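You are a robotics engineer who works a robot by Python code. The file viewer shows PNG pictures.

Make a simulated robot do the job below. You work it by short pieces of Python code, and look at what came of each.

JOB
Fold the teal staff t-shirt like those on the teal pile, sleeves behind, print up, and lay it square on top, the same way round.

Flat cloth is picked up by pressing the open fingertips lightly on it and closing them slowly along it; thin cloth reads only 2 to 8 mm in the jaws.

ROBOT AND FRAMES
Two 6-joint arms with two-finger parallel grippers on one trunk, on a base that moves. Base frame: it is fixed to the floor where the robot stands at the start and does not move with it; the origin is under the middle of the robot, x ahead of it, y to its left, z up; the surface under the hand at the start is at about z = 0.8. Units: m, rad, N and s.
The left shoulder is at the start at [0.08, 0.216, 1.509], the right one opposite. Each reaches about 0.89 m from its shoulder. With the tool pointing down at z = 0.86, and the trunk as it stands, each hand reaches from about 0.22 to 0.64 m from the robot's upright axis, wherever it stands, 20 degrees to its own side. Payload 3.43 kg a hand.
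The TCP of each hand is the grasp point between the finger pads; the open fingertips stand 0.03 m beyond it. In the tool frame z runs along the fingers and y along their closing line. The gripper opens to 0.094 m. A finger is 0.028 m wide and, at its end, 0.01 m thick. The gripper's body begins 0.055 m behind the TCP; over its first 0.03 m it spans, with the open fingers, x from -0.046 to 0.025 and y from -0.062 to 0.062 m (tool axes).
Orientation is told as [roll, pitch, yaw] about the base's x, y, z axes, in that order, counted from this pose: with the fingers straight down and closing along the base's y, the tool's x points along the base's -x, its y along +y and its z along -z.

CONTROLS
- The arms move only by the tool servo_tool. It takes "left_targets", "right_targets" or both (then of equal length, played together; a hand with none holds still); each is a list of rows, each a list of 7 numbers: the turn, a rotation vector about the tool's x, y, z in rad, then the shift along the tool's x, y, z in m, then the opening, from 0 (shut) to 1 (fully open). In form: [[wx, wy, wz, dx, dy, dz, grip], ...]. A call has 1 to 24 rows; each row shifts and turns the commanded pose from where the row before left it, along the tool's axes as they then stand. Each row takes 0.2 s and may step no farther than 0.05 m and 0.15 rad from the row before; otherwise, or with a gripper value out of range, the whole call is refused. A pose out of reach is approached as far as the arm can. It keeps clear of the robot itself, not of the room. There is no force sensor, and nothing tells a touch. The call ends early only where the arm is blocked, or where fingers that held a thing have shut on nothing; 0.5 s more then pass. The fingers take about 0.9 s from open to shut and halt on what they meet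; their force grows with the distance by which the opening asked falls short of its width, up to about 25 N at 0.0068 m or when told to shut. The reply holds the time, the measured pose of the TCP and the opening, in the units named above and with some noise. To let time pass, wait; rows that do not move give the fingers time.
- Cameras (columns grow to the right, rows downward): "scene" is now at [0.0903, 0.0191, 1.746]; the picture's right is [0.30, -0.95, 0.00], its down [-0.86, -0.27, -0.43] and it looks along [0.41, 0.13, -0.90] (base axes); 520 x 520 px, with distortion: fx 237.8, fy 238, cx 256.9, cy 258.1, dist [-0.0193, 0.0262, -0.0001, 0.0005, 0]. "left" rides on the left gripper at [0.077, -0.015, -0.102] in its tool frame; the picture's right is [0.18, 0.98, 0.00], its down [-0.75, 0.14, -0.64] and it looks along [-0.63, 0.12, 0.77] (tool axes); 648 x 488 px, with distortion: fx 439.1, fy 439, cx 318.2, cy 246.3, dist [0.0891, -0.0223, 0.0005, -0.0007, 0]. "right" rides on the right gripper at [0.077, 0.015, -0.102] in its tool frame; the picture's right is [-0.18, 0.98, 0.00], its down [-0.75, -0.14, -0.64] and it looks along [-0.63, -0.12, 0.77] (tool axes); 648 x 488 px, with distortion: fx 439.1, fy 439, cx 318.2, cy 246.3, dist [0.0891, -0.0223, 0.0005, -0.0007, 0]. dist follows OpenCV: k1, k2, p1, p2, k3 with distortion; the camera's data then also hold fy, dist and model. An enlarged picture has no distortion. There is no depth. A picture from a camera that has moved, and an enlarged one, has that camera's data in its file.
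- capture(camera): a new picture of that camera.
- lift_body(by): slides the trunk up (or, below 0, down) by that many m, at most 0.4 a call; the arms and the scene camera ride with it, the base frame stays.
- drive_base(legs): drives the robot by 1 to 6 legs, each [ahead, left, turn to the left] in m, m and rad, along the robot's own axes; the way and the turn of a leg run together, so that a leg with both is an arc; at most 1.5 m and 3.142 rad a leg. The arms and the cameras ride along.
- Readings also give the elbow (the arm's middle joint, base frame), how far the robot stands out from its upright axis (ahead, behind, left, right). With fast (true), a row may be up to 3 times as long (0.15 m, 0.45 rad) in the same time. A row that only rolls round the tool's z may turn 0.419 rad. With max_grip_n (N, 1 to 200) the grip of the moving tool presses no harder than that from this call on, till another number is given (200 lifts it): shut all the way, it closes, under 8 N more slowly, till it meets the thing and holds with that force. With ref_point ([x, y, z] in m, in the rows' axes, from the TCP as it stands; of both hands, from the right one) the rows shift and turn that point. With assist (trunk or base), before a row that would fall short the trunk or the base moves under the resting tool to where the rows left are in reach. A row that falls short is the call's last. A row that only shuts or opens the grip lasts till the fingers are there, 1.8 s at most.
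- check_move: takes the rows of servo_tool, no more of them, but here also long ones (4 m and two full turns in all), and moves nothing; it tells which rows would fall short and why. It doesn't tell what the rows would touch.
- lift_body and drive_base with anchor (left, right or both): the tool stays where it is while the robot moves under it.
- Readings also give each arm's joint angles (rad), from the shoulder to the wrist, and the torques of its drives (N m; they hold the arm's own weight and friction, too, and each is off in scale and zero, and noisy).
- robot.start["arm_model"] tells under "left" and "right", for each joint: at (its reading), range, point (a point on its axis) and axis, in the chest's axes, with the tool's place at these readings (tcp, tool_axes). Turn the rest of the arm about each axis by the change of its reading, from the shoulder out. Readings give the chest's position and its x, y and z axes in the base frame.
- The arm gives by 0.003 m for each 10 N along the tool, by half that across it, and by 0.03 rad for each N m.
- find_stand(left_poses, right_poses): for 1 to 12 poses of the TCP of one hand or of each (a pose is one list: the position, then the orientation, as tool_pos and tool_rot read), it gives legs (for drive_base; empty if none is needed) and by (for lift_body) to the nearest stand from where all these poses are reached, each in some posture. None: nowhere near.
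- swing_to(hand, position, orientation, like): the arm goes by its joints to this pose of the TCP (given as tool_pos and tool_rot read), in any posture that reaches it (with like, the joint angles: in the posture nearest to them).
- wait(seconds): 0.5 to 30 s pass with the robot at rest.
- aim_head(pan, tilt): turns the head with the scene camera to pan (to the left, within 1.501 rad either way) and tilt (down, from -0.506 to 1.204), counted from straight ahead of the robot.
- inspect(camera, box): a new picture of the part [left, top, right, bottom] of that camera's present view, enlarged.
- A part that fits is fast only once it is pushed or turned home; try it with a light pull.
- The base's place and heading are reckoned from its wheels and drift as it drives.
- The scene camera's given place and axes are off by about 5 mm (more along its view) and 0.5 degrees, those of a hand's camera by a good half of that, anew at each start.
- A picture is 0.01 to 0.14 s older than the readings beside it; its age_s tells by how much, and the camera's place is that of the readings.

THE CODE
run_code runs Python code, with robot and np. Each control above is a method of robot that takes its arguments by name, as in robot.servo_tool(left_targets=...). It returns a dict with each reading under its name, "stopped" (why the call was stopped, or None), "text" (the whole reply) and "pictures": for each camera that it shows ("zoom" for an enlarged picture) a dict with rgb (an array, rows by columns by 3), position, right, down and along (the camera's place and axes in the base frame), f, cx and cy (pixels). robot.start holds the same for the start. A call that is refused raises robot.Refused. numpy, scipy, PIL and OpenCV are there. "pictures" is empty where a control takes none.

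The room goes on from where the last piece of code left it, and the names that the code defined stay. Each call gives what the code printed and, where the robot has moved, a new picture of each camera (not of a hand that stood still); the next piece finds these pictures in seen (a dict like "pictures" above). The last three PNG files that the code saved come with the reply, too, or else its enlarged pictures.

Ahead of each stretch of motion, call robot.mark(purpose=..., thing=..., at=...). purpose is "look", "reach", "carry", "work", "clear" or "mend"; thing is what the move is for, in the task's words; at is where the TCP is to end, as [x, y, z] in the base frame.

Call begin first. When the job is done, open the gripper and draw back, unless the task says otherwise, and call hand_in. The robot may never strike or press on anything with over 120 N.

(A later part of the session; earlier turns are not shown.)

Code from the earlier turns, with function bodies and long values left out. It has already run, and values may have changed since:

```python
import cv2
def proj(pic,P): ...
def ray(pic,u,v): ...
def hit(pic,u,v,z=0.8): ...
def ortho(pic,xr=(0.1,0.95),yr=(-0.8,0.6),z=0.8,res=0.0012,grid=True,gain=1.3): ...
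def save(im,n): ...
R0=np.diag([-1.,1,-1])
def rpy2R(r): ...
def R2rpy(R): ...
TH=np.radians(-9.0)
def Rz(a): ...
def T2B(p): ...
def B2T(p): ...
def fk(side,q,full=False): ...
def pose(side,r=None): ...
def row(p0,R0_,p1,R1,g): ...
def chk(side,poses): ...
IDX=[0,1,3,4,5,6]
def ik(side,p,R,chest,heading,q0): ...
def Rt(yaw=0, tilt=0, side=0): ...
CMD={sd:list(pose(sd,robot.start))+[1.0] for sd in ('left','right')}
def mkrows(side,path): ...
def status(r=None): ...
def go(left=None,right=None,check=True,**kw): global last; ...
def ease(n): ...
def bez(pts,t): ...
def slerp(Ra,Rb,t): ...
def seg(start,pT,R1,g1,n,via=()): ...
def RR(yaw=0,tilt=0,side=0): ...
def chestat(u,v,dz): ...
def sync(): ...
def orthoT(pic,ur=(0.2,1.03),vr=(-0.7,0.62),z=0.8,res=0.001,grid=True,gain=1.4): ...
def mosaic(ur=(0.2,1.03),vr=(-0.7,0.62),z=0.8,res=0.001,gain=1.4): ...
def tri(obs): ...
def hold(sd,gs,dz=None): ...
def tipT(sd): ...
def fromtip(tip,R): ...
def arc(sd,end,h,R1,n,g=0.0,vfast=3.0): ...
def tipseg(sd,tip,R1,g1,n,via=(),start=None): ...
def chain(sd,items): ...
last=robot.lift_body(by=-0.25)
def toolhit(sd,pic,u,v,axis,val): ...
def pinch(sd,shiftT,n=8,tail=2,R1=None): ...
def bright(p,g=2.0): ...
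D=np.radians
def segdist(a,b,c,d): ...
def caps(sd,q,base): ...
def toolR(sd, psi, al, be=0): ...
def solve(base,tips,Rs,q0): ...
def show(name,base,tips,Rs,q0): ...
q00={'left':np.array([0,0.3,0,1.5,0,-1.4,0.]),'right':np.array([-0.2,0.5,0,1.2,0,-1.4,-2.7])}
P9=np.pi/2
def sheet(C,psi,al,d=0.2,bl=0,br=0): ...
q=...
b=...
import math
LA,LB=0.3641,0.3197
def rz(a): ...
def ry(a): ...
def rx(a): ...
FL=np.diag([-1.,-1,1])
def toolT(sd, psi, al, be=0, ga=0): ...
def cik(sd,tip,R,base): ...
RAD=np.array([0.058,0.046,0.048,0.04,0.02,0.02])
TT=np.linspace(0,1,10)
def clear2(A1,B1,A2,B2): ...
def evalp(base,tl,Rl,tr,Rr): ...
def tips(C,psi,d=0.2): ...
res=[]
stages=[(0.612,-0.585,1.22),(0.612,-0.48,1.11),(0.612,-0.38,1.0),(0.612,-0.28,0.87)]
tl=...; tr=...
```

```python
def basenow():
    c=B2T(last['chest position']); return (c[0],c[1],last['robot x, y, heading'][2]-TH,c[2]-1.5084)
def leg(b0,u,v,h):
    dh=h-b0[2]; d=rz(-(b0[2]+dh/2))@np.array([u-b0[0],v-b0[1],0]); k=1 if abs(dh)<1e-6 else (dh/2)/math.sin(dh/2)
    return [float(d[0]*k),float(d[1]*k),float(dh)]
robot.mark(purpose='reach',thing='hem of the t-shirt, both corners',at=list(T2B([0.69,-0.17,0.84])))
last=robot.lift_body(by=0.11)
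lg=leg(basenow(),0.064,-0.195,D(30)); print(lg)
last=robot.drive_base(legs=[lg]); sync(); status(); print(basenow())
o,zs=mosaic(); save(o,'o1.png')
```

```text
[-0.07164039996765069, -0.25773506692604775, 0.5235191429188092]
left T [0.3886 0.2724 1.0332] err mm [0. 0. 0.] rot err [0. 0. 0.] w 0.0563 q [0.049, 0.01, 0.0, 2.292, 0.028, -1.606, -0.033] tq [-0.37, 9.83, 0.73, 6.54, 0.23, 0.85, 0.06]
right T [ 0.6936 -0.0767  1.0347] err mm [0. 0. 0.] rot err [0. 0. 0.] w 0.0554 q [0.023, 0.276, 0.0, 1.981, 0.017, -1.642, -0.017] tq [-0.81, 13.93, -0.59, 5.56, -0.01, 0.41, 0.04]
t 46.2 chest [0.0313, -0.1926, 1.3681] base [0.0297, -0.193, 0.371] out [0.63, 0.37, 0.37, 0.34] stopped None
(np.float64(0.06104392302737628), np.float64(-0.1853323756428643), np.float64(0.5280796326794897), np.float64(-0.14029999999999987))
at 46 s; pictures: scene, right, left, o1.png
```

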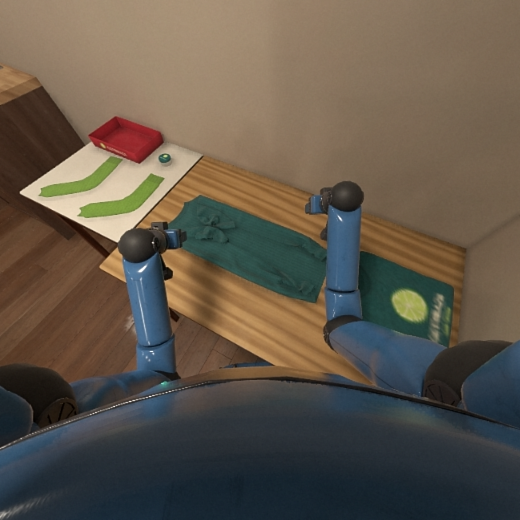

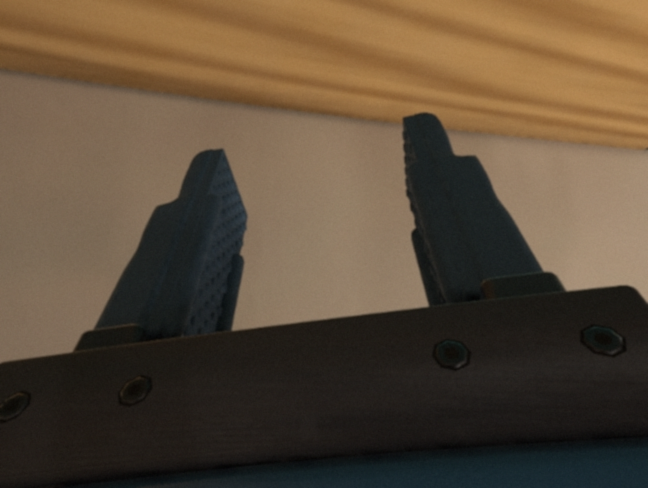

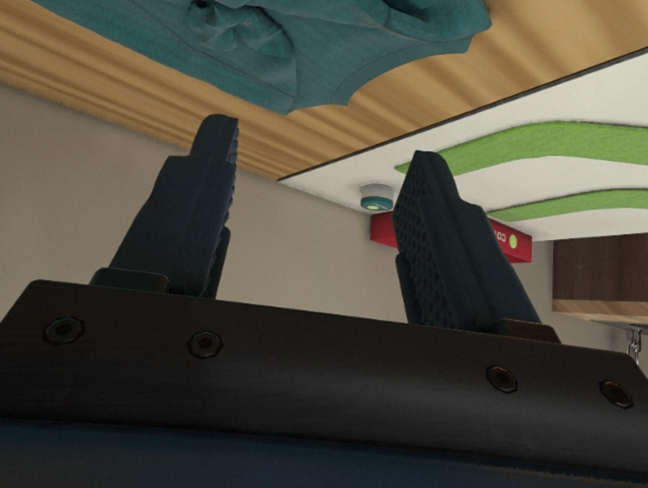

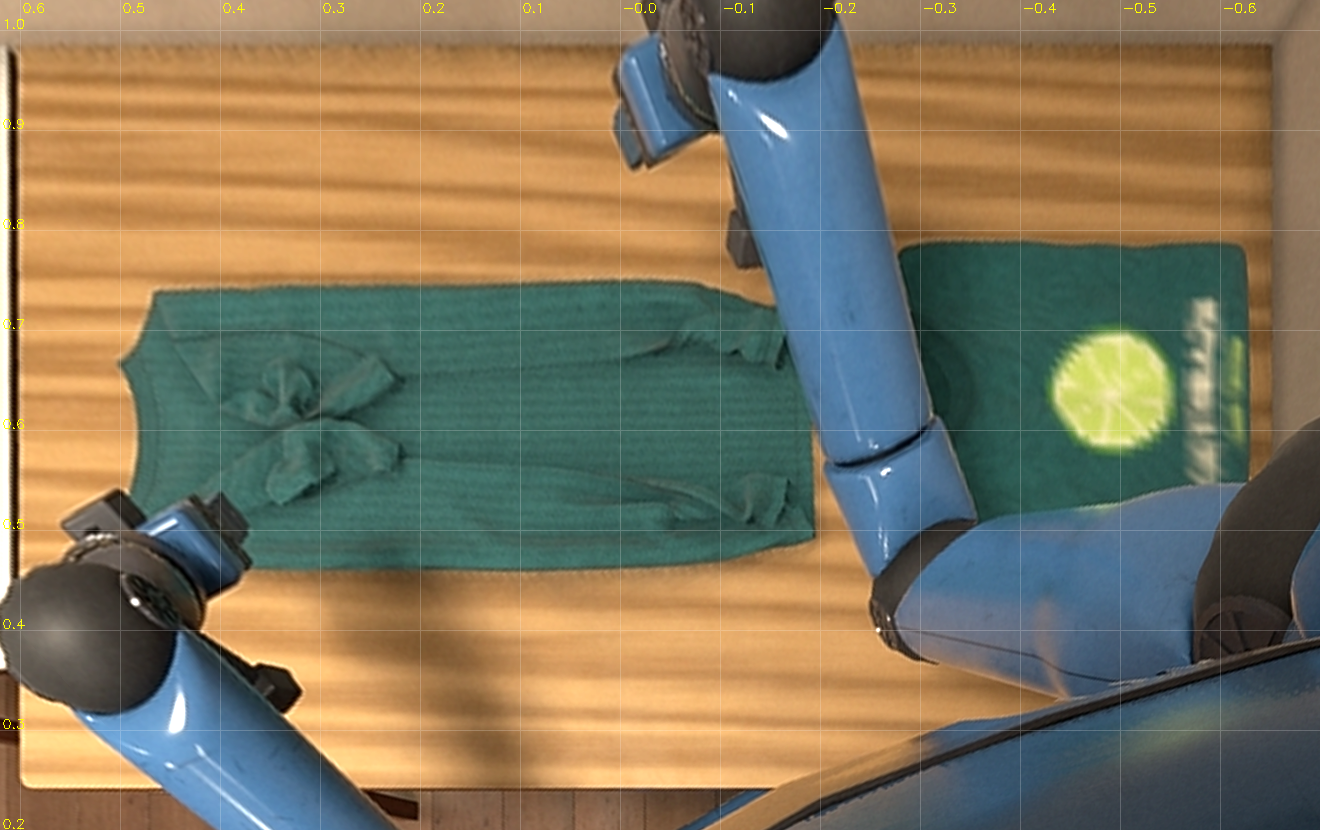

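```python
o,zs=mosaic((0.44,0.78),(-0.26,0.0),z=0.805,res=0.0004,gain=2.0); save(o,'o1.png')
def RB(sd,psi,al,be=0,ga=0): return Rz(TH)@toolT(sd,psi,al,be,ga)
def audit(L,Rr,base=None,verbose=True):
    base=base or basenow(); worst=(9,); prev=None; mx=0
    for i,(a,b) in enumerate(zip(L,Rr)):
        tl=B2T(a[0]+0.03*a[1][:,2]); tr=B2T(b[0]+0.03*b[1][:,2])
        m,ql,qr,Ll,Lr,cl=evalp(base,tl,Rz(-TH)@a[1],tr,Rz(-TH)@b[1])
        if verbose: print(i,'m %.2f cl %.3f L %.3f %.3f'%(m,cl,Ll,Lr),np.round(ql[IDX],2),np.round(qr[IDX],2))
    for sd,P in (('left',L),('right',Rr)):
        rows=np.array(mkrows(sd,P)); print(sd,'max turn %.3f step %.3f'%(np.linalg.norm(rows[:,:3],axis=1).max(),np.linalg.norm(rows[:,3:6],axis=1).max()))
def lin(n): return np.arange(1,n+1)/n
def tipseg2(sd,tip,R1,g1,n,via=(),start=None,rt=None):
    p,R,g=start or CMD[sd]; a=B2T(p+0.03*R[:,2]); pts=[a]+[np.array(v,float) for v in via]+[np.array(tip,float)]
    out=[]
    for t,s in zip(ease(n),lin(n)):
        Rk=slerp(R,R1,s if rt is None else rt(s)); out.append((fromtip(bez(pts,t),Rk),Rk,g+(g1-g)*t))
    return out
L=tipseg2('left',(0.518,-0.158,0.845),RB('left',90,0,22),0.6,19,via=[(0.45,-0.08,0.96)])
Rr=tipseg2('right',(0.690,-0.168,0.845),RB('right',90,4,3),0.6,19,via=[(0.69,-0.17,0.90)])
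audit(L,Rr)
print(robot.check_move(left_targets=mkrows('left',L),right_targets=mkrows('right',Rr))['text'])
```

```text
0 m 0.19 cl 0.306 L 0.346 0.437 [-0.01 -0.01  2.31  0.01 -1.62 -0.02] [ 0.06  0.26  1.98  0.07 -1.64 -0.18]
1 m 0.18 cl 0.294 L 0.342 0.439 [-0.08 -0.02  2.32 -0.02 -1.63  0.01] [ 0.09  0.25  1.97  0.12 -1.64 -0.33]
2 m 0.17 cl 0.279 L 0.339 0.442 [-0.16 -0.04  2.33 -0.06 -1.64  0.05] [ 0.13  0.25  1.96  0.17 -1.65 -0.5 ]
3 m 0.17 cl 0.264 L 0.338 0.447 [-0.26 -0.05  2.33 -0.1  -1.65  0.11] [ 0.16  0.24  1.94  0.22 -1.66 -0.66]
4 m 0.18 cl 0.247 L 0.341 0.453 [-0.37 -0.06  2.32 -0.14 -1.66  0.17] [ 0.19  0.23  1.92  0.25 -1.67 -0.82]
5 m 0.20 cl 0.230 L 0.348 0.459 [-0.47 -0.06  2.3  -0.19 -1.66  0.23] [ 0.22  0.23  1.89  0.28 -1.68 -0.98]
6 m 0.24 cl 0.206 L 0.359 0.467 [-0.58 -0.05  2.26 -0.22 -1.67  0.3 ] [ 0.24  0.23  1.86  0.3  -1.69 -1.14]
7 m 0.28 cl 0.179 L 0.373 0.475 [-0.67 -0.03  2.21 -0.25 -1.67  0.36] [ 0.26  0.23  1.83  0.31 -1.7  -1.3 ]
8 m 0.26 cl 0.151 L 0.389 0.484 [-0.76 -0.    2.15 -0.27 -1.67  0.41] [ 0.28  0.24  1.79  0.32 -1.72 -1.46]
9 m 0.25 cl 0.125 L 0.408 0.492 [-0.82  0.03  2.09 -0.28 -1.66  0.45] [ 0.29  0.24  1.76  0.31 -1.73 -1.61]
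10 m 0.24 cl 0.101 L 0.427 0.501 [-0.88  0.06  2.02 -0.29 -1.64  0.48] [ 0.3   0.25  1.72  0.3  -1.74 -1.76]
11 m 0.23 cl 0.080 L 0.447 0.509 [-0.92  0.1   1.94 -0.28 -1.62  0.51] [ 0.3   0.26  1.69  0.28 -1.75 -1.9 ]
12 m 0.23 cl 0.062 L 0.466 0.516 [-0.95  0.13  1.87 -0.27 -1.59  0.52] [ 0.29  0.27  1.65  0.26 -1.75 -2.04]
13 m 0.17 cl 0.048 L 0.484 0.523 [-0.97  0.16  1.79 -0.26 -1.56  0.52] [ 0.28  0.28  1.62  0.23 -1.76 -2.18]
14 m 0.12 cl 0.039 L 0.500 0.530 [-0.98  0.19  1.72 -0.24 -1.53  0.52] [ 0.27  0.29  1.59  0.2  -1.76 -2.31]
15 m 0.09 cl 0.033 L 0.515 0.535 [-0.99  0.22  1.66 -0.23 -1.51  0.51] [ 0.26  0.3   1.57  0.16 -1.76 -2.44]
16 m 0.05 cl 0.024 L 0.528 0.540 [-0.99  0.24  1.6  -0.21 -1.48  0.49] [ 0.24  0.3   1.54  0.13 -1.76 -2.56]
17 m -0.00 cl 0.015 L 0.538 0.543 [-0.99  0.26  1.55 -0.19 -1.46  0.47] [ 0.22  0.31  1.53  0.09 -1.76 -2.68]
18 m -0.04 cl 0.007 L 0.548 0.546 [-0.98  0.28  1.51 -0.17 -1.44  0.45] [ 0.21  0.31  1.51  0.05 -1.75 -2.81]
left max turn 0.032 step 0.036
right max turn 0.138 step 0.014
every row is in reach
at 46 s; pictures: scene, o1.png
```

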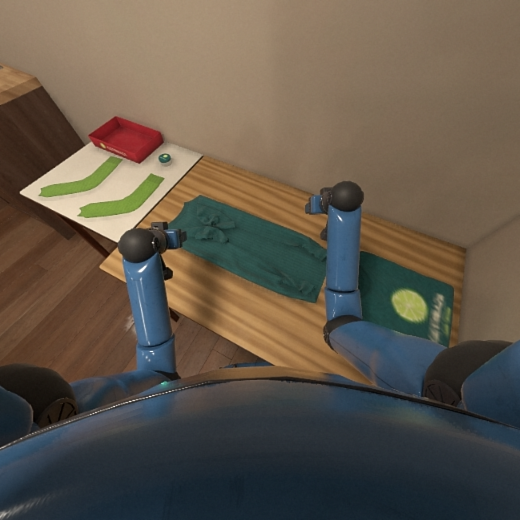

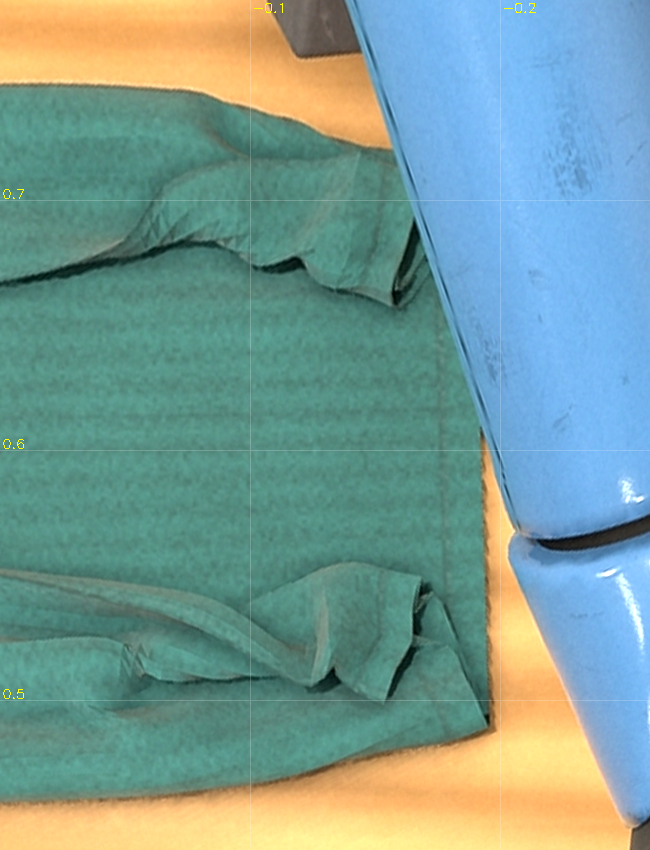

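```python
RLh=RB('left',90,6,33); RRh=RB('right',90,8,0)
L=tipseg2('left',(0.524,-0.165,0.842),RLh,0.66,19,via=[(0.45,-0.08,0.96)])
Rr=tipseg2('right',(0.692,-0.166,0.836),RRh,0.66,19,via=[(0.69,-0.17,0.90)])
audit(L[-4:],Rr[-4:])
L2=tipseg2('left',(0.524,-0.165,0.808),RLh,0.66,3,start=L[-1]); R2=tipseg2('right',(0.692,-0.166,0.80),RRh,0.66,3,start=Rr[-1])
print(robot.check_move(left_targets=mkrows('left',L+L2),right_targets=mkrows('right',Rr+R2))['text'])
robot.mark(purpose='reach',thing='hem of the t-shirt, both corners',at=list(T2B([0.692,-0.17,0.835])))
go(L,Rr); status()
```

```text
0 m 0.03 cl 0.022 L 0.517 0.546 [-1.07  0.17  1.65 -0.41 -1.37  0.58] [ 0.3   0.31  1.52  0.25 -1.74 -2.46]
1 m -0.02 cl 0.011 L 0.530 0.551 [-1.07  0.19  1.59 -0.4  -1.34  0.57] [ 0.28  0.32  1.49  0.21 -1.74 -2.59]
2 m -0.06 cl 0.003 L 0.540 0.556 [-1.07  0.21  1.54 -0.39 -1.31  0.56] [ 0.26  0.33  1.46  0.17 -1.74 -2.71]
3 m -0.09 cl -0.003 L 0.548 0.559 [-1.07  0.23  1.5  -0.38 -1.28  0.54] [ 0.24  0.34  1.45  0.14 -1.74 -2.83]
left max turn 0.462 step 0.454
right max turn 2.186 step 0.183
left hand would fall short: row 13, 14, 15, 16, 17, 18 (row 13: the arm would meet the robot's body; short by 0.017 m and 0.017 rad; no clear posture reaches the last pose from here; it does with the base -0.1 m ahead and 0.0 to the left; it does with the tool turned by [-0.209, 0.052, -0.14] rad about the base axes; with assist the robot looks for a place from which the rows are in reach)
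CHECK left hand would fall short: row 13, 14, 15, 16, 17, 18 (row 13: the arm would meet the robot's body; short by 0.017 m and 0.017 rad; no clear posture reaches the last pose from here; it does with the base -0.1 m ahead and 0.0 to the left; it does with the tool turned by [-0.209, 0.052, -0.14] rad about the base axes; with assist the robot looks for a place from which the rows are in reach)
Traceback (most recent call last):
  File "code31", line 9, in <module>
    go(L,Rr); status()
    ~~^^^^^^
  File "code5", line 37, in go
    print('CHECK',c['text']); raise RuntimeError('would fall short')
                              ^^^^^^^^^^^^^^^^^^^^^^^^^^^^^^^^^^^^^^
RuntimeError: would fall short
at 46 s; pictures: scene
```

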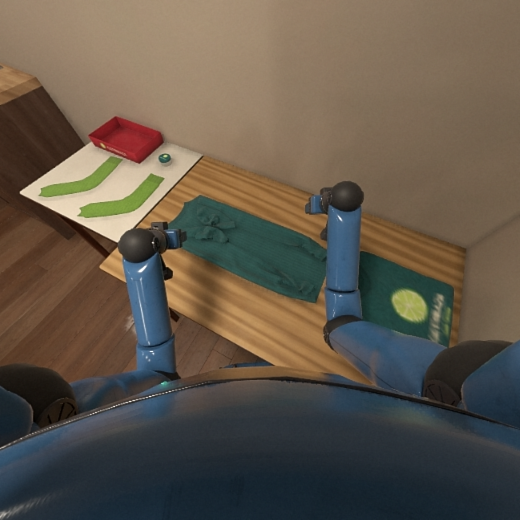

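```python
for psi,al,be in ((90,5,22),(72,6,20),(72,6,28),(65,6,22)):
    RLh=RB('left',psi,al,be)
    L=tipseg2('left',(0.520,-0.165,0.842),RLh,0.66,19,via=[(0.47,-0.06,0.94)])
    L2=tipseg2('left',(0.520,-0.165,0.806),RLh,0.66,3,start=L[-1])
    print(psi,al,be); audit([L[-1],L2[-1]],[Rr[-1],R2[-1]])
    print(robot.check_move(left_targets=mkrows('left',L+L2),right_targets=mkrows('right',Rr+R2))['text'][:200])
```

```text
90 5 22
0 m -0.11 cl -0.007 L 0.561 0.559 [-1.03  0.32  1.44 -0.26 -1.46  0.47] [ 0.24  0.34  1.45  0.14 -1.74 -2.83]
1 m -0.10 cl -0.006 L 0.582 0.579 [-1.03  0.32  1.33 -0.26 -1.35  0.5 ] [ 0.24  0.33  1.34  0.13 -1.63 -2.85]
left max turn 0.609 step 0.484
right max turn 2.596 step 0.193
left hand would fall short: row 15, 16, 17, 18 (row 15: the arm would meet the robot's body; short by 0.006 m and 0.017 rad; no clear posture reaches the last pose from here; it does with the base -0.
72 6 20
0 m -0.02 cl 0.010 L 0.555 0.559 [-0.98  0.3   1.47 -0.15 -1.44  0.12] [ 0.24  0.34  1.45  0.14 -1.74 -2.83]
1 m -0.01 cl 0.013 L 0.575 0.579 [-0.98  0.3   1.36 -0.15 -1.33  0.13] [ 0.24  0.33  1.34  0.13 -1.63 -2.85]
left max turn 0.899 step 0.482
right max turn 2.596 step 0.193
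every row is in reach
72 6 28
0 m 0.06 cl 0.027 L 0.538 0.559 [-0.99  0.22  1.55 -0.17 -1.3   0.13] [ 0.24  0.34  1.45  0.14 -1.74 -2.83]
1 m 0.09 cl 0.033 L 0.560 0.579 [-0.99  0.21  1.44 -0.17 -1.19  0.15] [ 0.24  0.33  1.34  0.13 -1.63 -2.85]
left max turn 0.865 step 0.480
right max turn 2.596 step 0.193
every row is in reach
65 6 22
0 m 0.04 cl 0.023 L 0.547 0.559 [-0.96  0.27  1.51 -0.1  -1.39 -0.02] [ 0.24  0.34  1.45  0.14 -1.74 -2.83]
1 m 0.07 cl 0.028 L 0.568 0.579 [-0.96  0.27  1.4  -0.1  -1.28 -0.01] [ 0.24  0.33  1.34  0.13 -1.63 -2.85]
left max turn 1.003 step 0.480
right max turn 2.596 step 0.193
every row is in reach
at 46 s; pictures: scene
```

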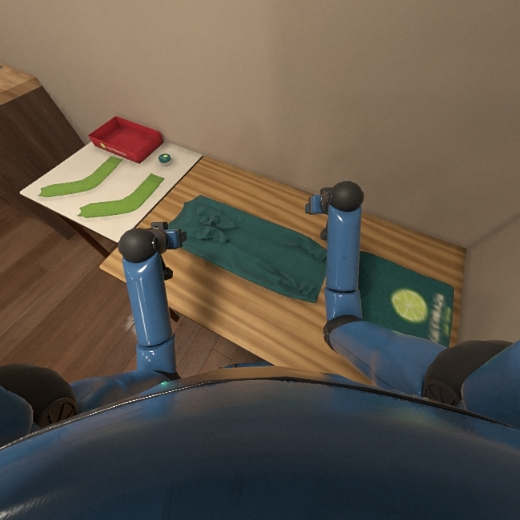

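```python
RLh=RB('left',68,6,20)
L=tipseg2('left',(0.523,-0.170,0.842),RLh,0.66,19,via=[(0.47,-0.06,0.94)])
Rr=tipseg2('right',(0.692,-0.166,0.836),RRh,0.66,19,via=[(0.69,-0.17,0.90)])
robot.mark(purpose='reach',thing='hem of the t-shirt, both corners',at=list(T2B([0.692,-0.17,0.835])))
go(L,Rr); status()
def fingers(sd,r=None):
    r=r or last; p,R=pose(sd,r); w=r[sd+'_gripper_width']/2
    return [[B2T(p+R@np.array([x,s*y,0.0305])) for x,y in ((0.014,w),(-0.014,w),(-0.014,w+0.01),(0.014,w+0.01))] for s in (-1,1)]
def handview(sd,ur,vr,z=0.803,res=0.0003,gain=2.0,pic=None):
    im=orthoT(pic or seen[sd],ur,vr,z,res,True,gain)
    for s2 in ('left','right'):
        for F in fingers(s2):
            pts=np.array([[(vr[1]-p[1])/res,(ur[1]-p[0])/res] for p in F]).round().astype(np.int32); cv2.polylines(im,[pts],True,(255,0,0),1)
    return im
pl=robot.capture(camera='left')['pictures']['left']; pr=robot.capture(camera='right')['pictures']['right']
save(np.hstack([handview('left',(0.46,0.76),(-0.26,-0.08),pic=pl,res=0.0004),handview('right',(0.46,0.76),(-0.26,-0.08),pic=pr,res=0.0004)]),'o1.png')
```

```text
left T [ 0.514  -0.1692  0.8696] err mm [ 1.6 -0.3 -0.4] rot err [ 0.003 -0.002  0.001] w 0.0623 q [-0.976, 0.309, 0.0, 1.464, -0.126, -1.428, 0.042] tq [-0.25, 15.57, 0.62, 7.28, -0.05, 0.45, 0.06]
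right T [ 0.6926 -0.1718  0.8657] err mm [ 0.6 -1.6 -0. ] rot err [-0.005  0.003  0.001] w 0.0614 q [0.237, 0.335, 0.0, 1.447, 0.131, -1.745, -2.829] tq [-0.92, 15.31, -0.26, 5.23, 0.12, 0.04, -0.04]
t 51.1 chest [0.0322, -0.1953, 1.3681] base [0.0323, -0.1958, 0.369] out [0.63, 0.37, 0.37, 0.39] stopped None
at 51 s; pictures: scene, right, left, o1.png
```

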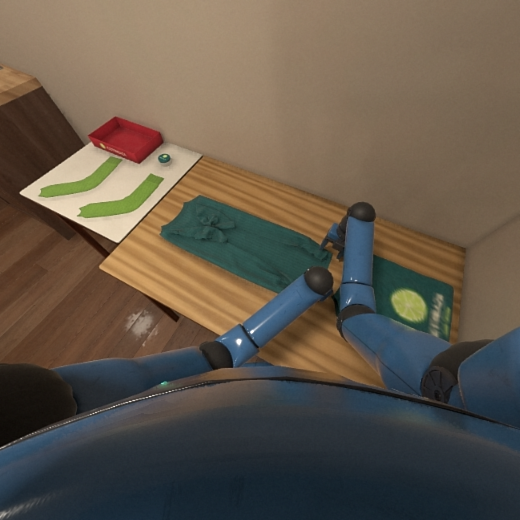

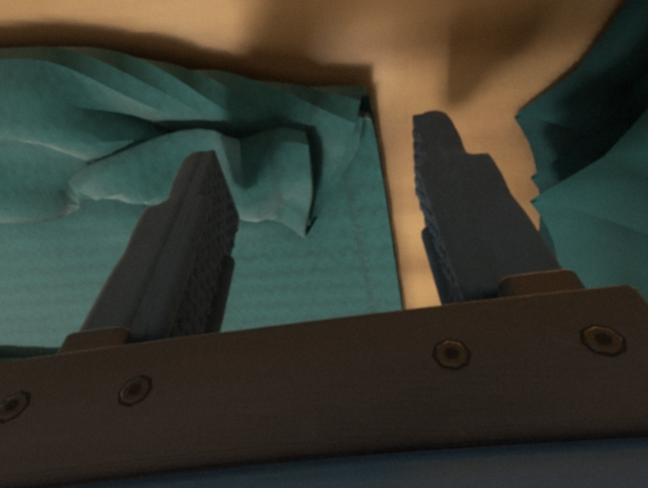

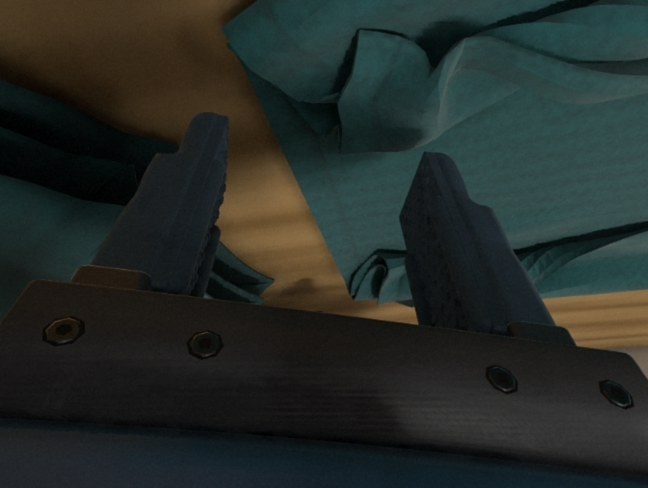

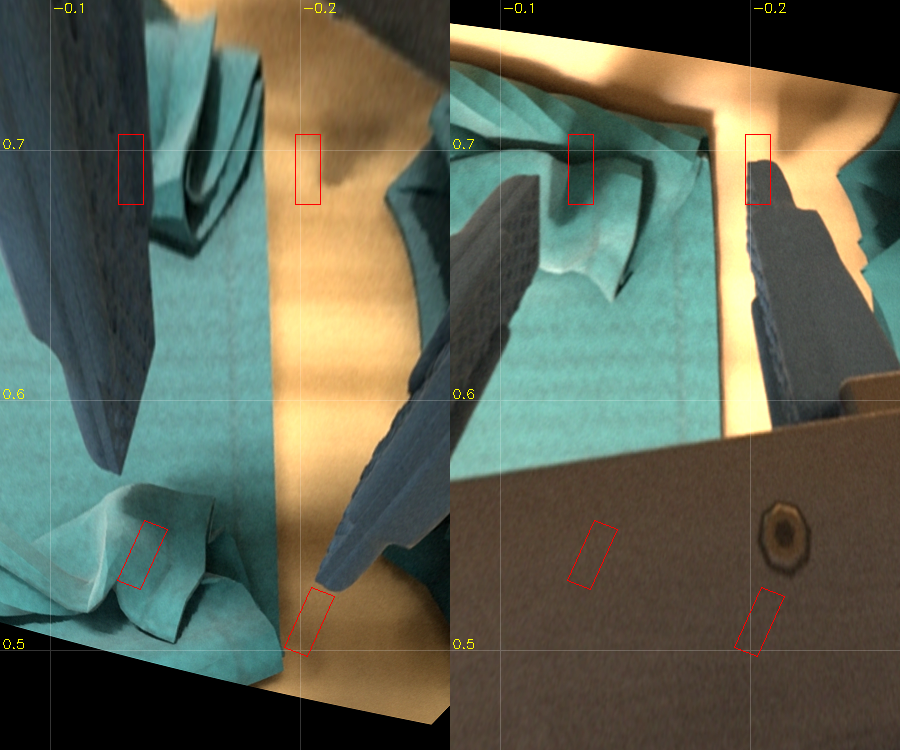

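```python
RRh=RB('right',90,6,0)
go(tipseg('left',(0.522,-0.169,0.8062),RLh,0.66,5),tipseg('right',(0.692,-0.157,0.8015),RRh,0.66,5)); status()
for sd in CMD: print(sd,[np.round(min(p[2] for p in F),4) for F in fingers(sd)])
```

```text
left T [ 0.513  -0.169   0.8377] err mm [ 1.6 -1.1  3.5] rot err [-0.005 -0.002 -0.   ] w 0.0524 q [-0.97, 0.304, 0.0, 1.37, -0.119, -1.328, 0.052] tq [0.32, 11.47, 0.56, 4.24, 0.03, -0.24, -0.02]
right T [ 0.6925 -0.1622  0.8338] err mm [ 0.5 -2.   2.5] rot err [ 0.003 -0.004  0.001] w 0.0613 q [0.208, 0.346, 0.0, 1.332, 0.101, -1.642, -2.815] tq [-0.3, 13.76, 0.16, 3.9, 0.16, 0.08, -0.01]
t 52.8 chest [0.0307, -0.1954, 1.3682] base [0.0323, -0.1958, 0.369] out [0.64, 0.37, 0.37, 0.38] stopped None
left [np.float64(0.8007), np.float64(0.8071)]
right [np.float64(0.8067), np.float64(0.799)]
at 53 s; pictures: scene, right, left
```

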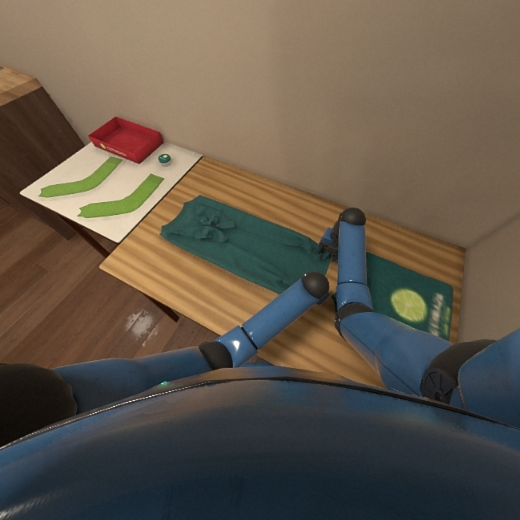

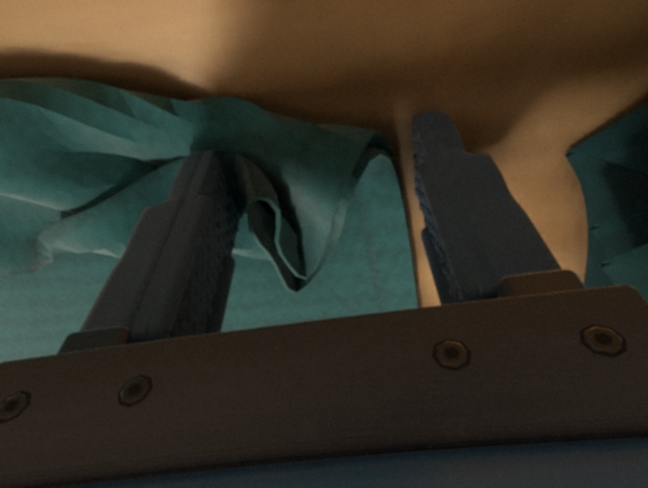

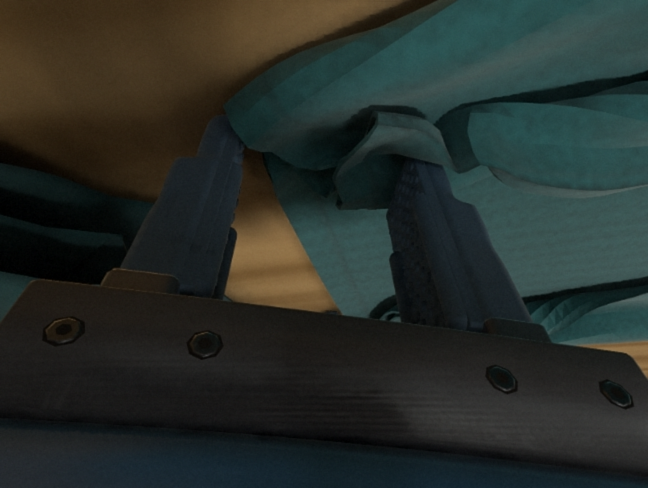

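```python
CMD['left'][2]=0.55
go(pinch('left',(0.006,0.017,-0.0005),R1=RB('left',68,9,20)),pinch('right',(0,0.022,-0.0005),R1=RB('right',90,10,0))); status()
r=robot.inspect(camera='right',box=[190,60,450,255]); save(bright(r['pictures']['zoom'],2.5),'z1.png')
r=robot.inspect(camera='left',box=[190,60,450,255]); save(bright(r['pictures']['zoom'],3.0),'z2.png')
```

```text
left T [ 0.5185 -0.1526  0.8381] err mm [ 1.7 -0.3  4.6] rot err [ 0.001 -0.008  0.007] w 0.0072 q [-0.96, 0.298, 0.0, 1.372, -0.176, -1.323, 0.04] tq [-1.45, 10.96, 0.77, 4.23, 0.49, -0.45, 0.1]
right T [ 0.6924 -0.1427  0.834 ] err mm [ 0.4 -2.5  3.5] rot err [-0.005  0.001  0.001] w 0.0082 q [0.194, 0.354, 0.0, 1.316, 0.161, -1.614, -2.8] tq [-1.46, 13.28, -0.38, 4.68, 0.29, 0.16, -0.06]
t 56.7 chest [0.0305, -0.1954, 1.3681] base [0.0324, -0.1957, 0.369] out [0.64, 0.37, 0.37, 0.37] stopped None
at 57 s; pictures: scene, right, left, z1.png, z2.png
```

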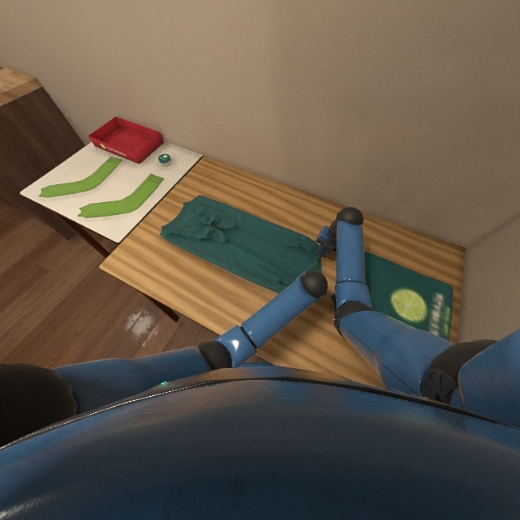

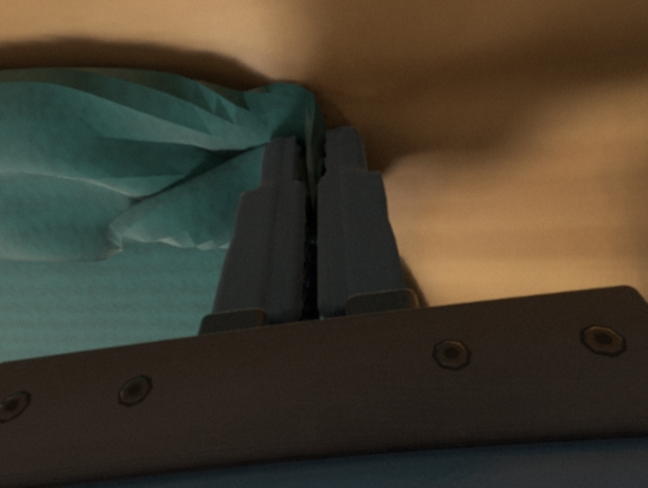

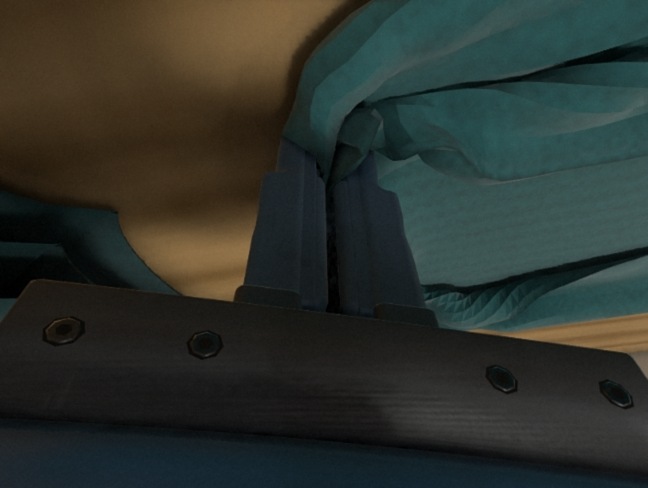

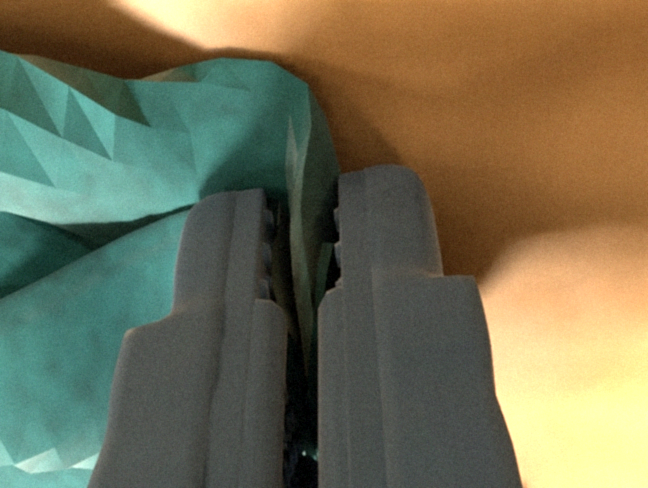

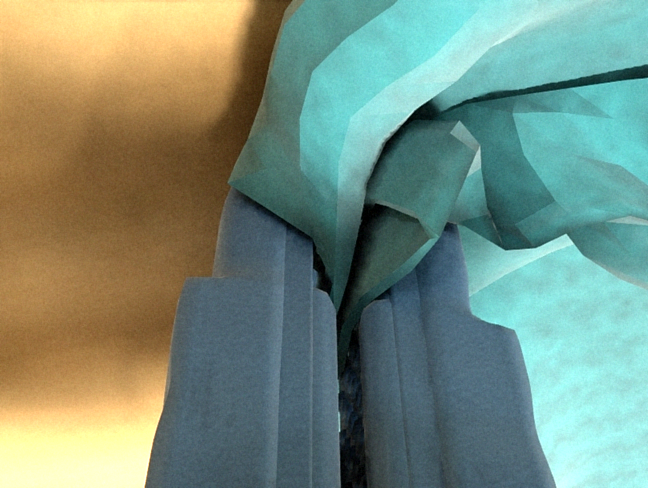

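```python
sync()
print(tipT('left'),tipT('right'))
L=tipseg2('left',(0.517,-0.115,1.005),RB('left',76,-8,34),0,12,via=[(0.522,-0.135,0.90)])
Rr=tipseg2('right',(0.692,-0.115,1.005),RB('right',90,24,17),0,12,via=[(0.692,-0.13,0.90)])
audit(L,Rr)
robot.mark(purpose='work',thing='fold the hem of the t-shirt up to its shoulders',at=list(T2B([0.60,0.42,0.85])))
go(L,Rr); status()
o,zs=mosaic(); save(o,'o1.png')
```

```text
[ 0.52994115 -0.15216849  0.81034963] [ 0.69234745 -0.13770341  0.8044274 ]
0 m 0.01 cl 0.018 L 0.564 0.574 [-0.95  0.28  1.42 -0.15 -1.33  0.04] [ 0.2   0.34  1.37  0.17 -1.62 -2.79]
1 m 0.05 cl 0.025 L 0.553 0.562 [-0.93  0.26  1.48 -0.13 -1.35  0.04] [ 0.2   0.32  1.43  0.18 -1.64 -2.78]
2 m 0.08 cl 0.032 L 0.539 0.549 [-0.92  0.25  1.55 -0.11 -1.38  0.04] [ 0.2   0.3   1.5   0.19 -1.66 -2.77]
3 m 0.10 cl 0.035 L 0.525 0.534 [-0.91  0.24  1.61 -0.08 -1.41  0.04] [ 0.2   0.29  1.57  0.21 -1.68 -2.76]
4 m 0.08 cl 0.032 L 0.509 0.519 [-0.89  0.23  1.68 -0.06 -1.45  0.04] [ 0.2   0.28  1.64  0.22 -1.71 -2.74]
5 m 0.07 cl 0.030 L 0.493 0.505 [-0.87  0.22  1.75 -0.03 -1.49  0.04] [ 0.21  0.28  1.7   0.23 -1.74 -2.72]
6 m 0.07 cl 0.029 L 0.478 0.490 [-0.86  0.22  1.82 -0.01 -1.53  0.04] [ 0.2   0.28  1.77  0.24 -1.77 -2.7 ]
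7 m 0.08 cl 0.031 L 0.464 0.477 [-0.84  0.22  1.87  0.02 -1.57  0.05] [ 0.2   0.29  1.82  0.25 -1.8  -2.68]
8 m 0.09 cl 0.033 L 0.451 0.464 [-0.82  0.22  1.93  0.04 -1.61  0.05] [ 0.2   0.29  1.87  0.26 -1.82 -2.66]
9 m 0.11 cl 0.037 L 0.439 0.454 [-0.8   0.23  1.97  0.07 -1.64  0.06] [ 0.2   0.3   1.91  0.27 -1.84 -2.64]
10 m 0.13 cl 0.041 L 0.430 0.444 [-0.79  0.23  2.01  0.09 -1.66  0.08] [ 0.2   0.3   1.95  0.28 -1.84 -2.63]
11 m 0.14 cl 0.046 L 0.422 0.436 [-0.77  0.23  2.03  0.11 -1.66  0.09] [ 0.2   0.29  1.98  0.29 -1.84 -2.62]
left max turn 0.034 step 0.021
right max turn 0.032 step 0.021
left T [ 0.5026 -0.1074  1.0257] err mm [ 1.   0.2 -3.9] rot err [ 0.001  0.011 -0.003] w 0.0065 q [-0.775, 0.229, 0.0, 2.025, 0.119, -1.665, 0.091] tq [-0.47, 13.74, 0.81, 6.61, 0.32, 0.68, 0.18]
right T [ 0.6822 -0.1266  1.0282] err mm [-1.  0. -3.] rot err [-0.     0.002 -0.004] w 0.0077 q [0.204, 0.283, 0.0, 1.99, 0.288, -1.833, -2.615] tq [-0.09, 14.27, 0.12, 5.43, 0.16, 0.55, -0.01]
t 59.8 chest [0.0321, -0.1952, 1.3681] base [0.0323, -0.1958, 0.369] out [0.6, 0.37, 0.37, 0.36] stopped None
at 60 s; pictures: scene, right, left, o1.png
```

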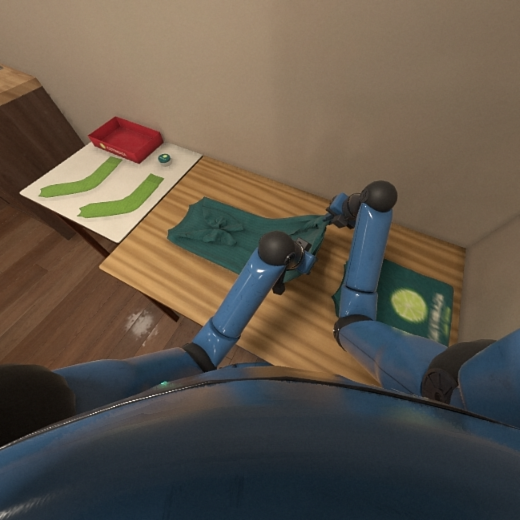

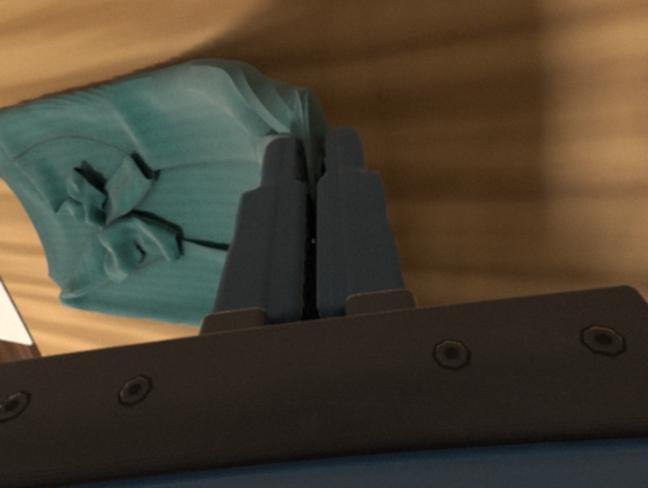

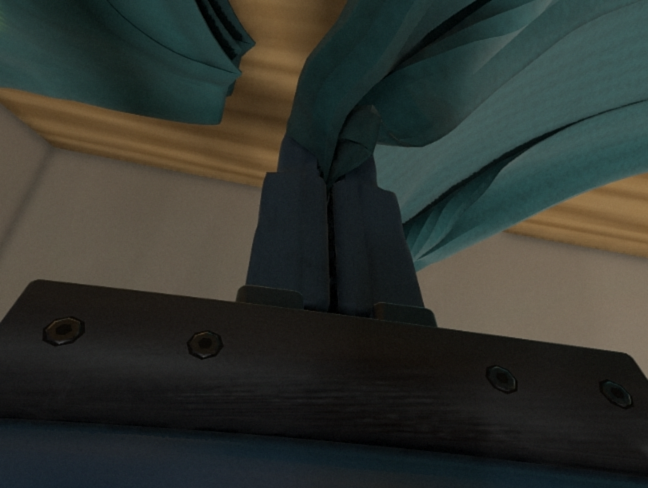

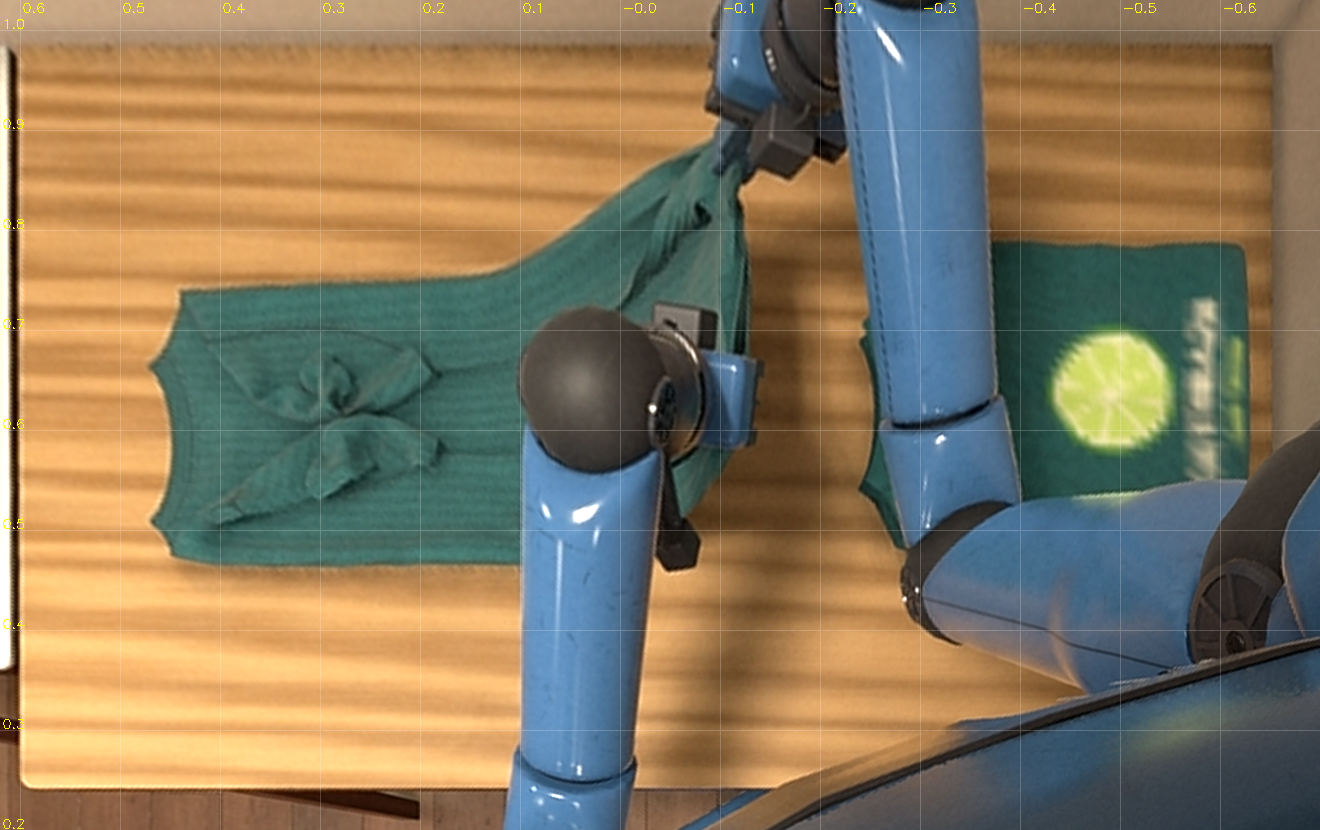

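```python
b=basenow(); lg=leg(b,b[0]+0.006,b[1]+0.385,b[2]); print(b,lg)
last=robot.drive_base(legs=[lg]); sync(); status(); print(basenow(),tipT('left'),tipT('right'))
o,zs=mosaic(); save(o,'o1.png')
```

```text
(np.float64(0.06224080330895699), np.float64(-0.18777521775637948), np.float64(0.5260796326794897), np.float64(-0.14029999999999987)) [0.19851526745878245, 0.32992830825160807, 0.0]
left T [0.5067 0.279  1.0254] err mm [0. 0. 0.] rot err [0. 0. 0.] w 0.0065 q [-0.775, 0.229, 0.0, 2.023, 0.119, -1.663, 0.091] tq [-0.4, 13.52, 0.49, 7.04, 0.34, 0.58, 0.07]
right T [0.6865 0.2601 1.0277] err mm [0. 0. 0.] rot err [0. 0. 0.] w 0.0077 q [0.209, 0.281, 0.0, 1.99, 0.297, -1.826, -2.615] tq [0.27, 15.28, -0.46, 5.48, 0.2, 0.66, -0.01]
t 64.5 chest [0.0964, 0.1847, 1.3681] base [0.0968, 0.1835, 0.374] out [0.6, 0.4, 0.35, 0.36] stopped None
(np.float64(0.06631971034044064), np.float64(0.19750631893780018), np.float64(0.5310796326794897), np.float64(-0.14029999999999987)) [0.52190093 0.27153907 1.00063976] [0.69527302 0.27193897 1.00158511]
at 65 s; pictures: scene, right, left, o1.png
```

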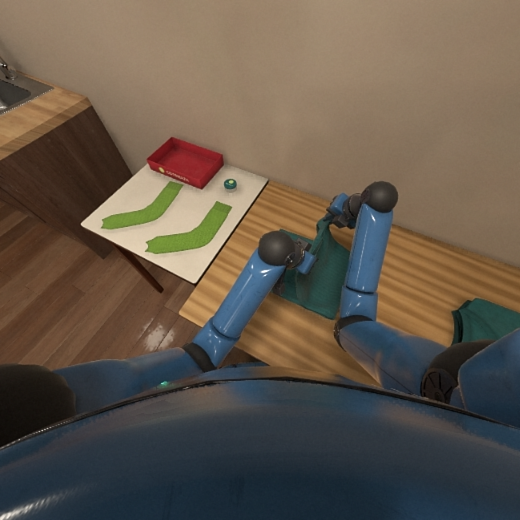

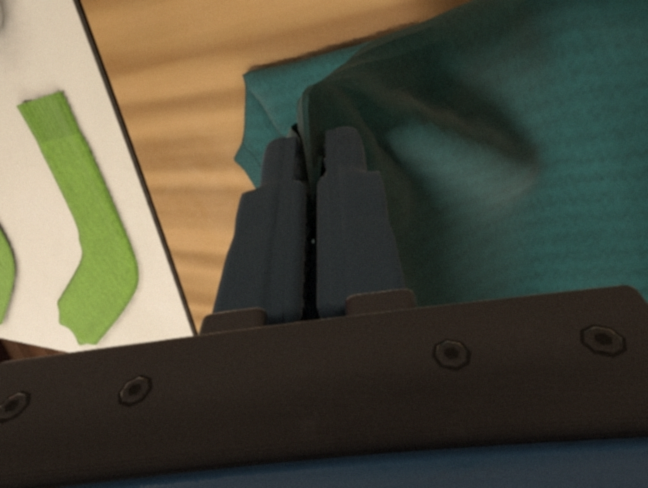

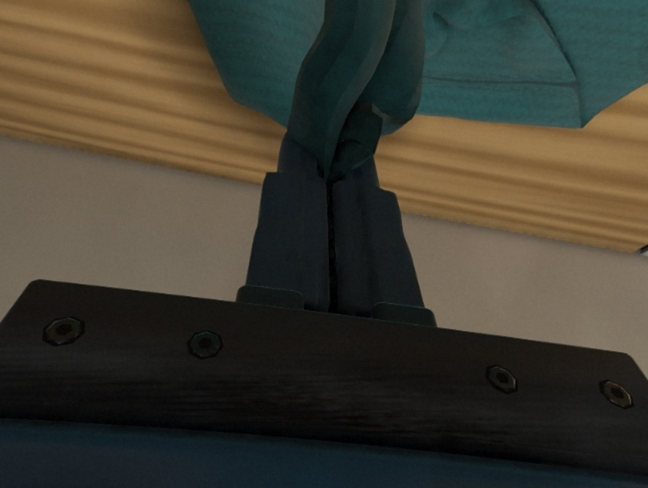

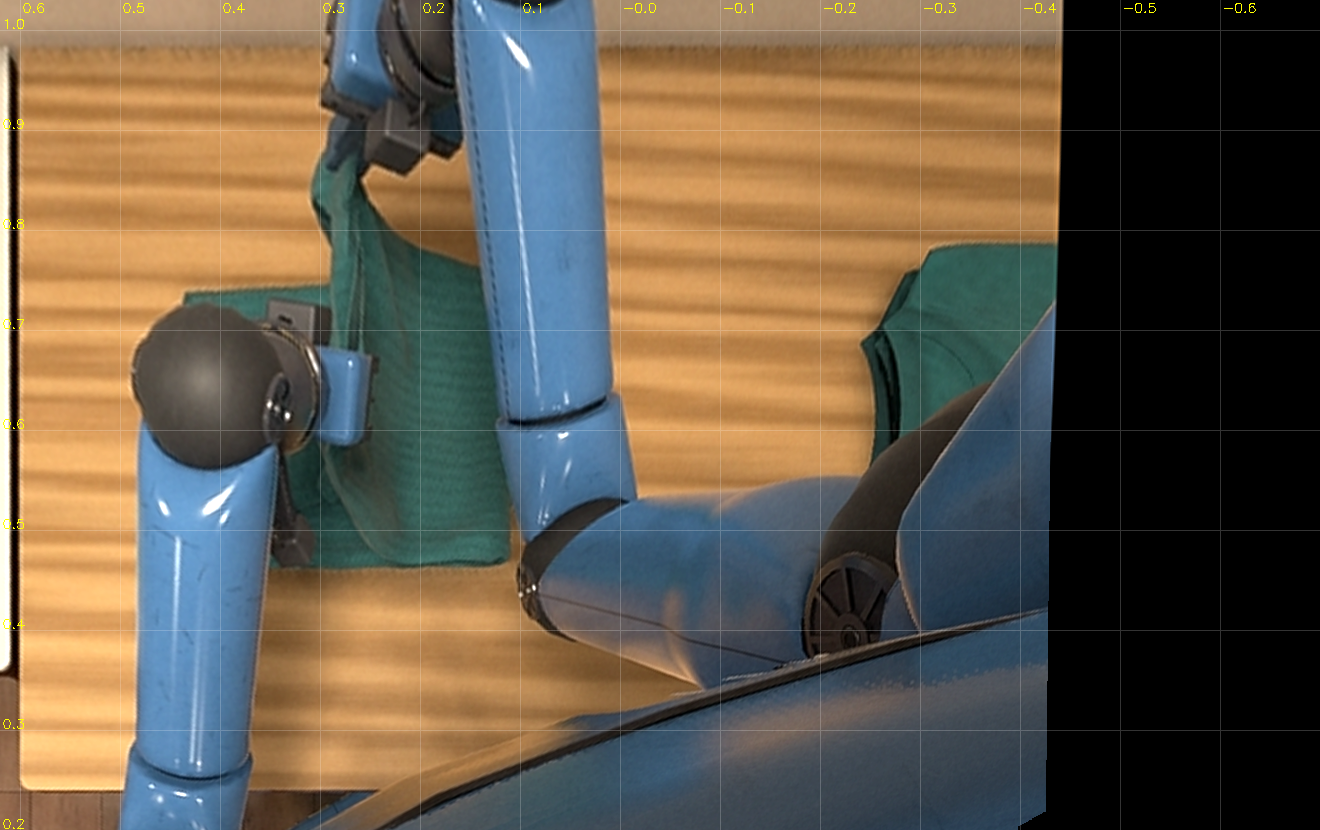

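```python
RLe=RB('left',76,-12,12); RRe=RB('right',90,0,14)
L=tipseg2('left',(0.516,0.408,0.832),RLe,0,12,via=[(0.519,0.365,0.93)])
Rr=tipseg2('right',(0.690,0.402,0.832),RRe,0,12,via=[(0.693,0.362,0.93)])
audit(L[::3]+L[-1:],Rr[::3]+Rr[-1:])
go(L,Rr); status()
o,zs=mosaic((0.38,0.85),(0.0,0.58),res=0.0006,gain=1.8); save(o,'o1.png')
```

```text
0 m 0.15 cl 0.045 L 0.430 0.441 [-0.75  0.23  2.    0.14 -1.68  0.07] [ 0.17  0.29  1.96  0.25 -1.82 -2.61]
1 m 0.16 cl 0.047 L 0.452 0.477 [-0.64  0.23  1.92  0.21 -1.7  -0.03] [ 0.04  0.32  1.82  0.11 -1.75 -2.57]
2 m 0.19 cl 0.054 L 0.488 0.529 [-0.53  0.22  1.77  0.26 -1.67 -0.15] [-0.08  0.36  1.59 -0.01 -1.64 -2.51]
3 m 0.22 cl 0.058 L 0.529 0.581 [-0.46  0.25  1.59  0.27 -1.64 -0.25] [-0.17  0.44  1.33 -0.11 -1.53 -2.44]
4 m 0.18 cl 0.051 L 0.552 0.607 [-0.44  0.29  1.48  0.26 -1.63 -0.28] [-0.2   0.49  1.18 -0.16 -1.49 -2.41]
left max turn 0.095 step 0.068
right max turn 0.107 step 0.069
left T [0.5114 0.4146 0.8613] err mm [ 0.  -0.8  0.6] rot err [-0.001 -0.006  0.003] w 0.0065 q [-0.436, 0.279, 0.0, 1.492, 0.265, -1.628, -0.278] tq [0.02, 13.37, 0.4, 6.85, 0.26, -0.23, 0.06]
right T [0.6837 0.4013 0.8619] err mm [ 1.  -0.7  0.8] rot err [ 0.004 -0.004  0.001] w 0.0076 q [-0.201, 0.49, 0.0, 1.182, -0.161, -1.484, -2.412] tq [-0.17, 19.64, -0.5, 5.93, -0.33, 0.38, -0.1]
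t 68.4 chest [0.0963, 0.1837, 1.3681] base [0.0968, 0.1833, 0.374] out [0.7, 0.4, 0.35, 0.36] stopped None
at 69 s; pictures: scene, right, left, o1.png
```

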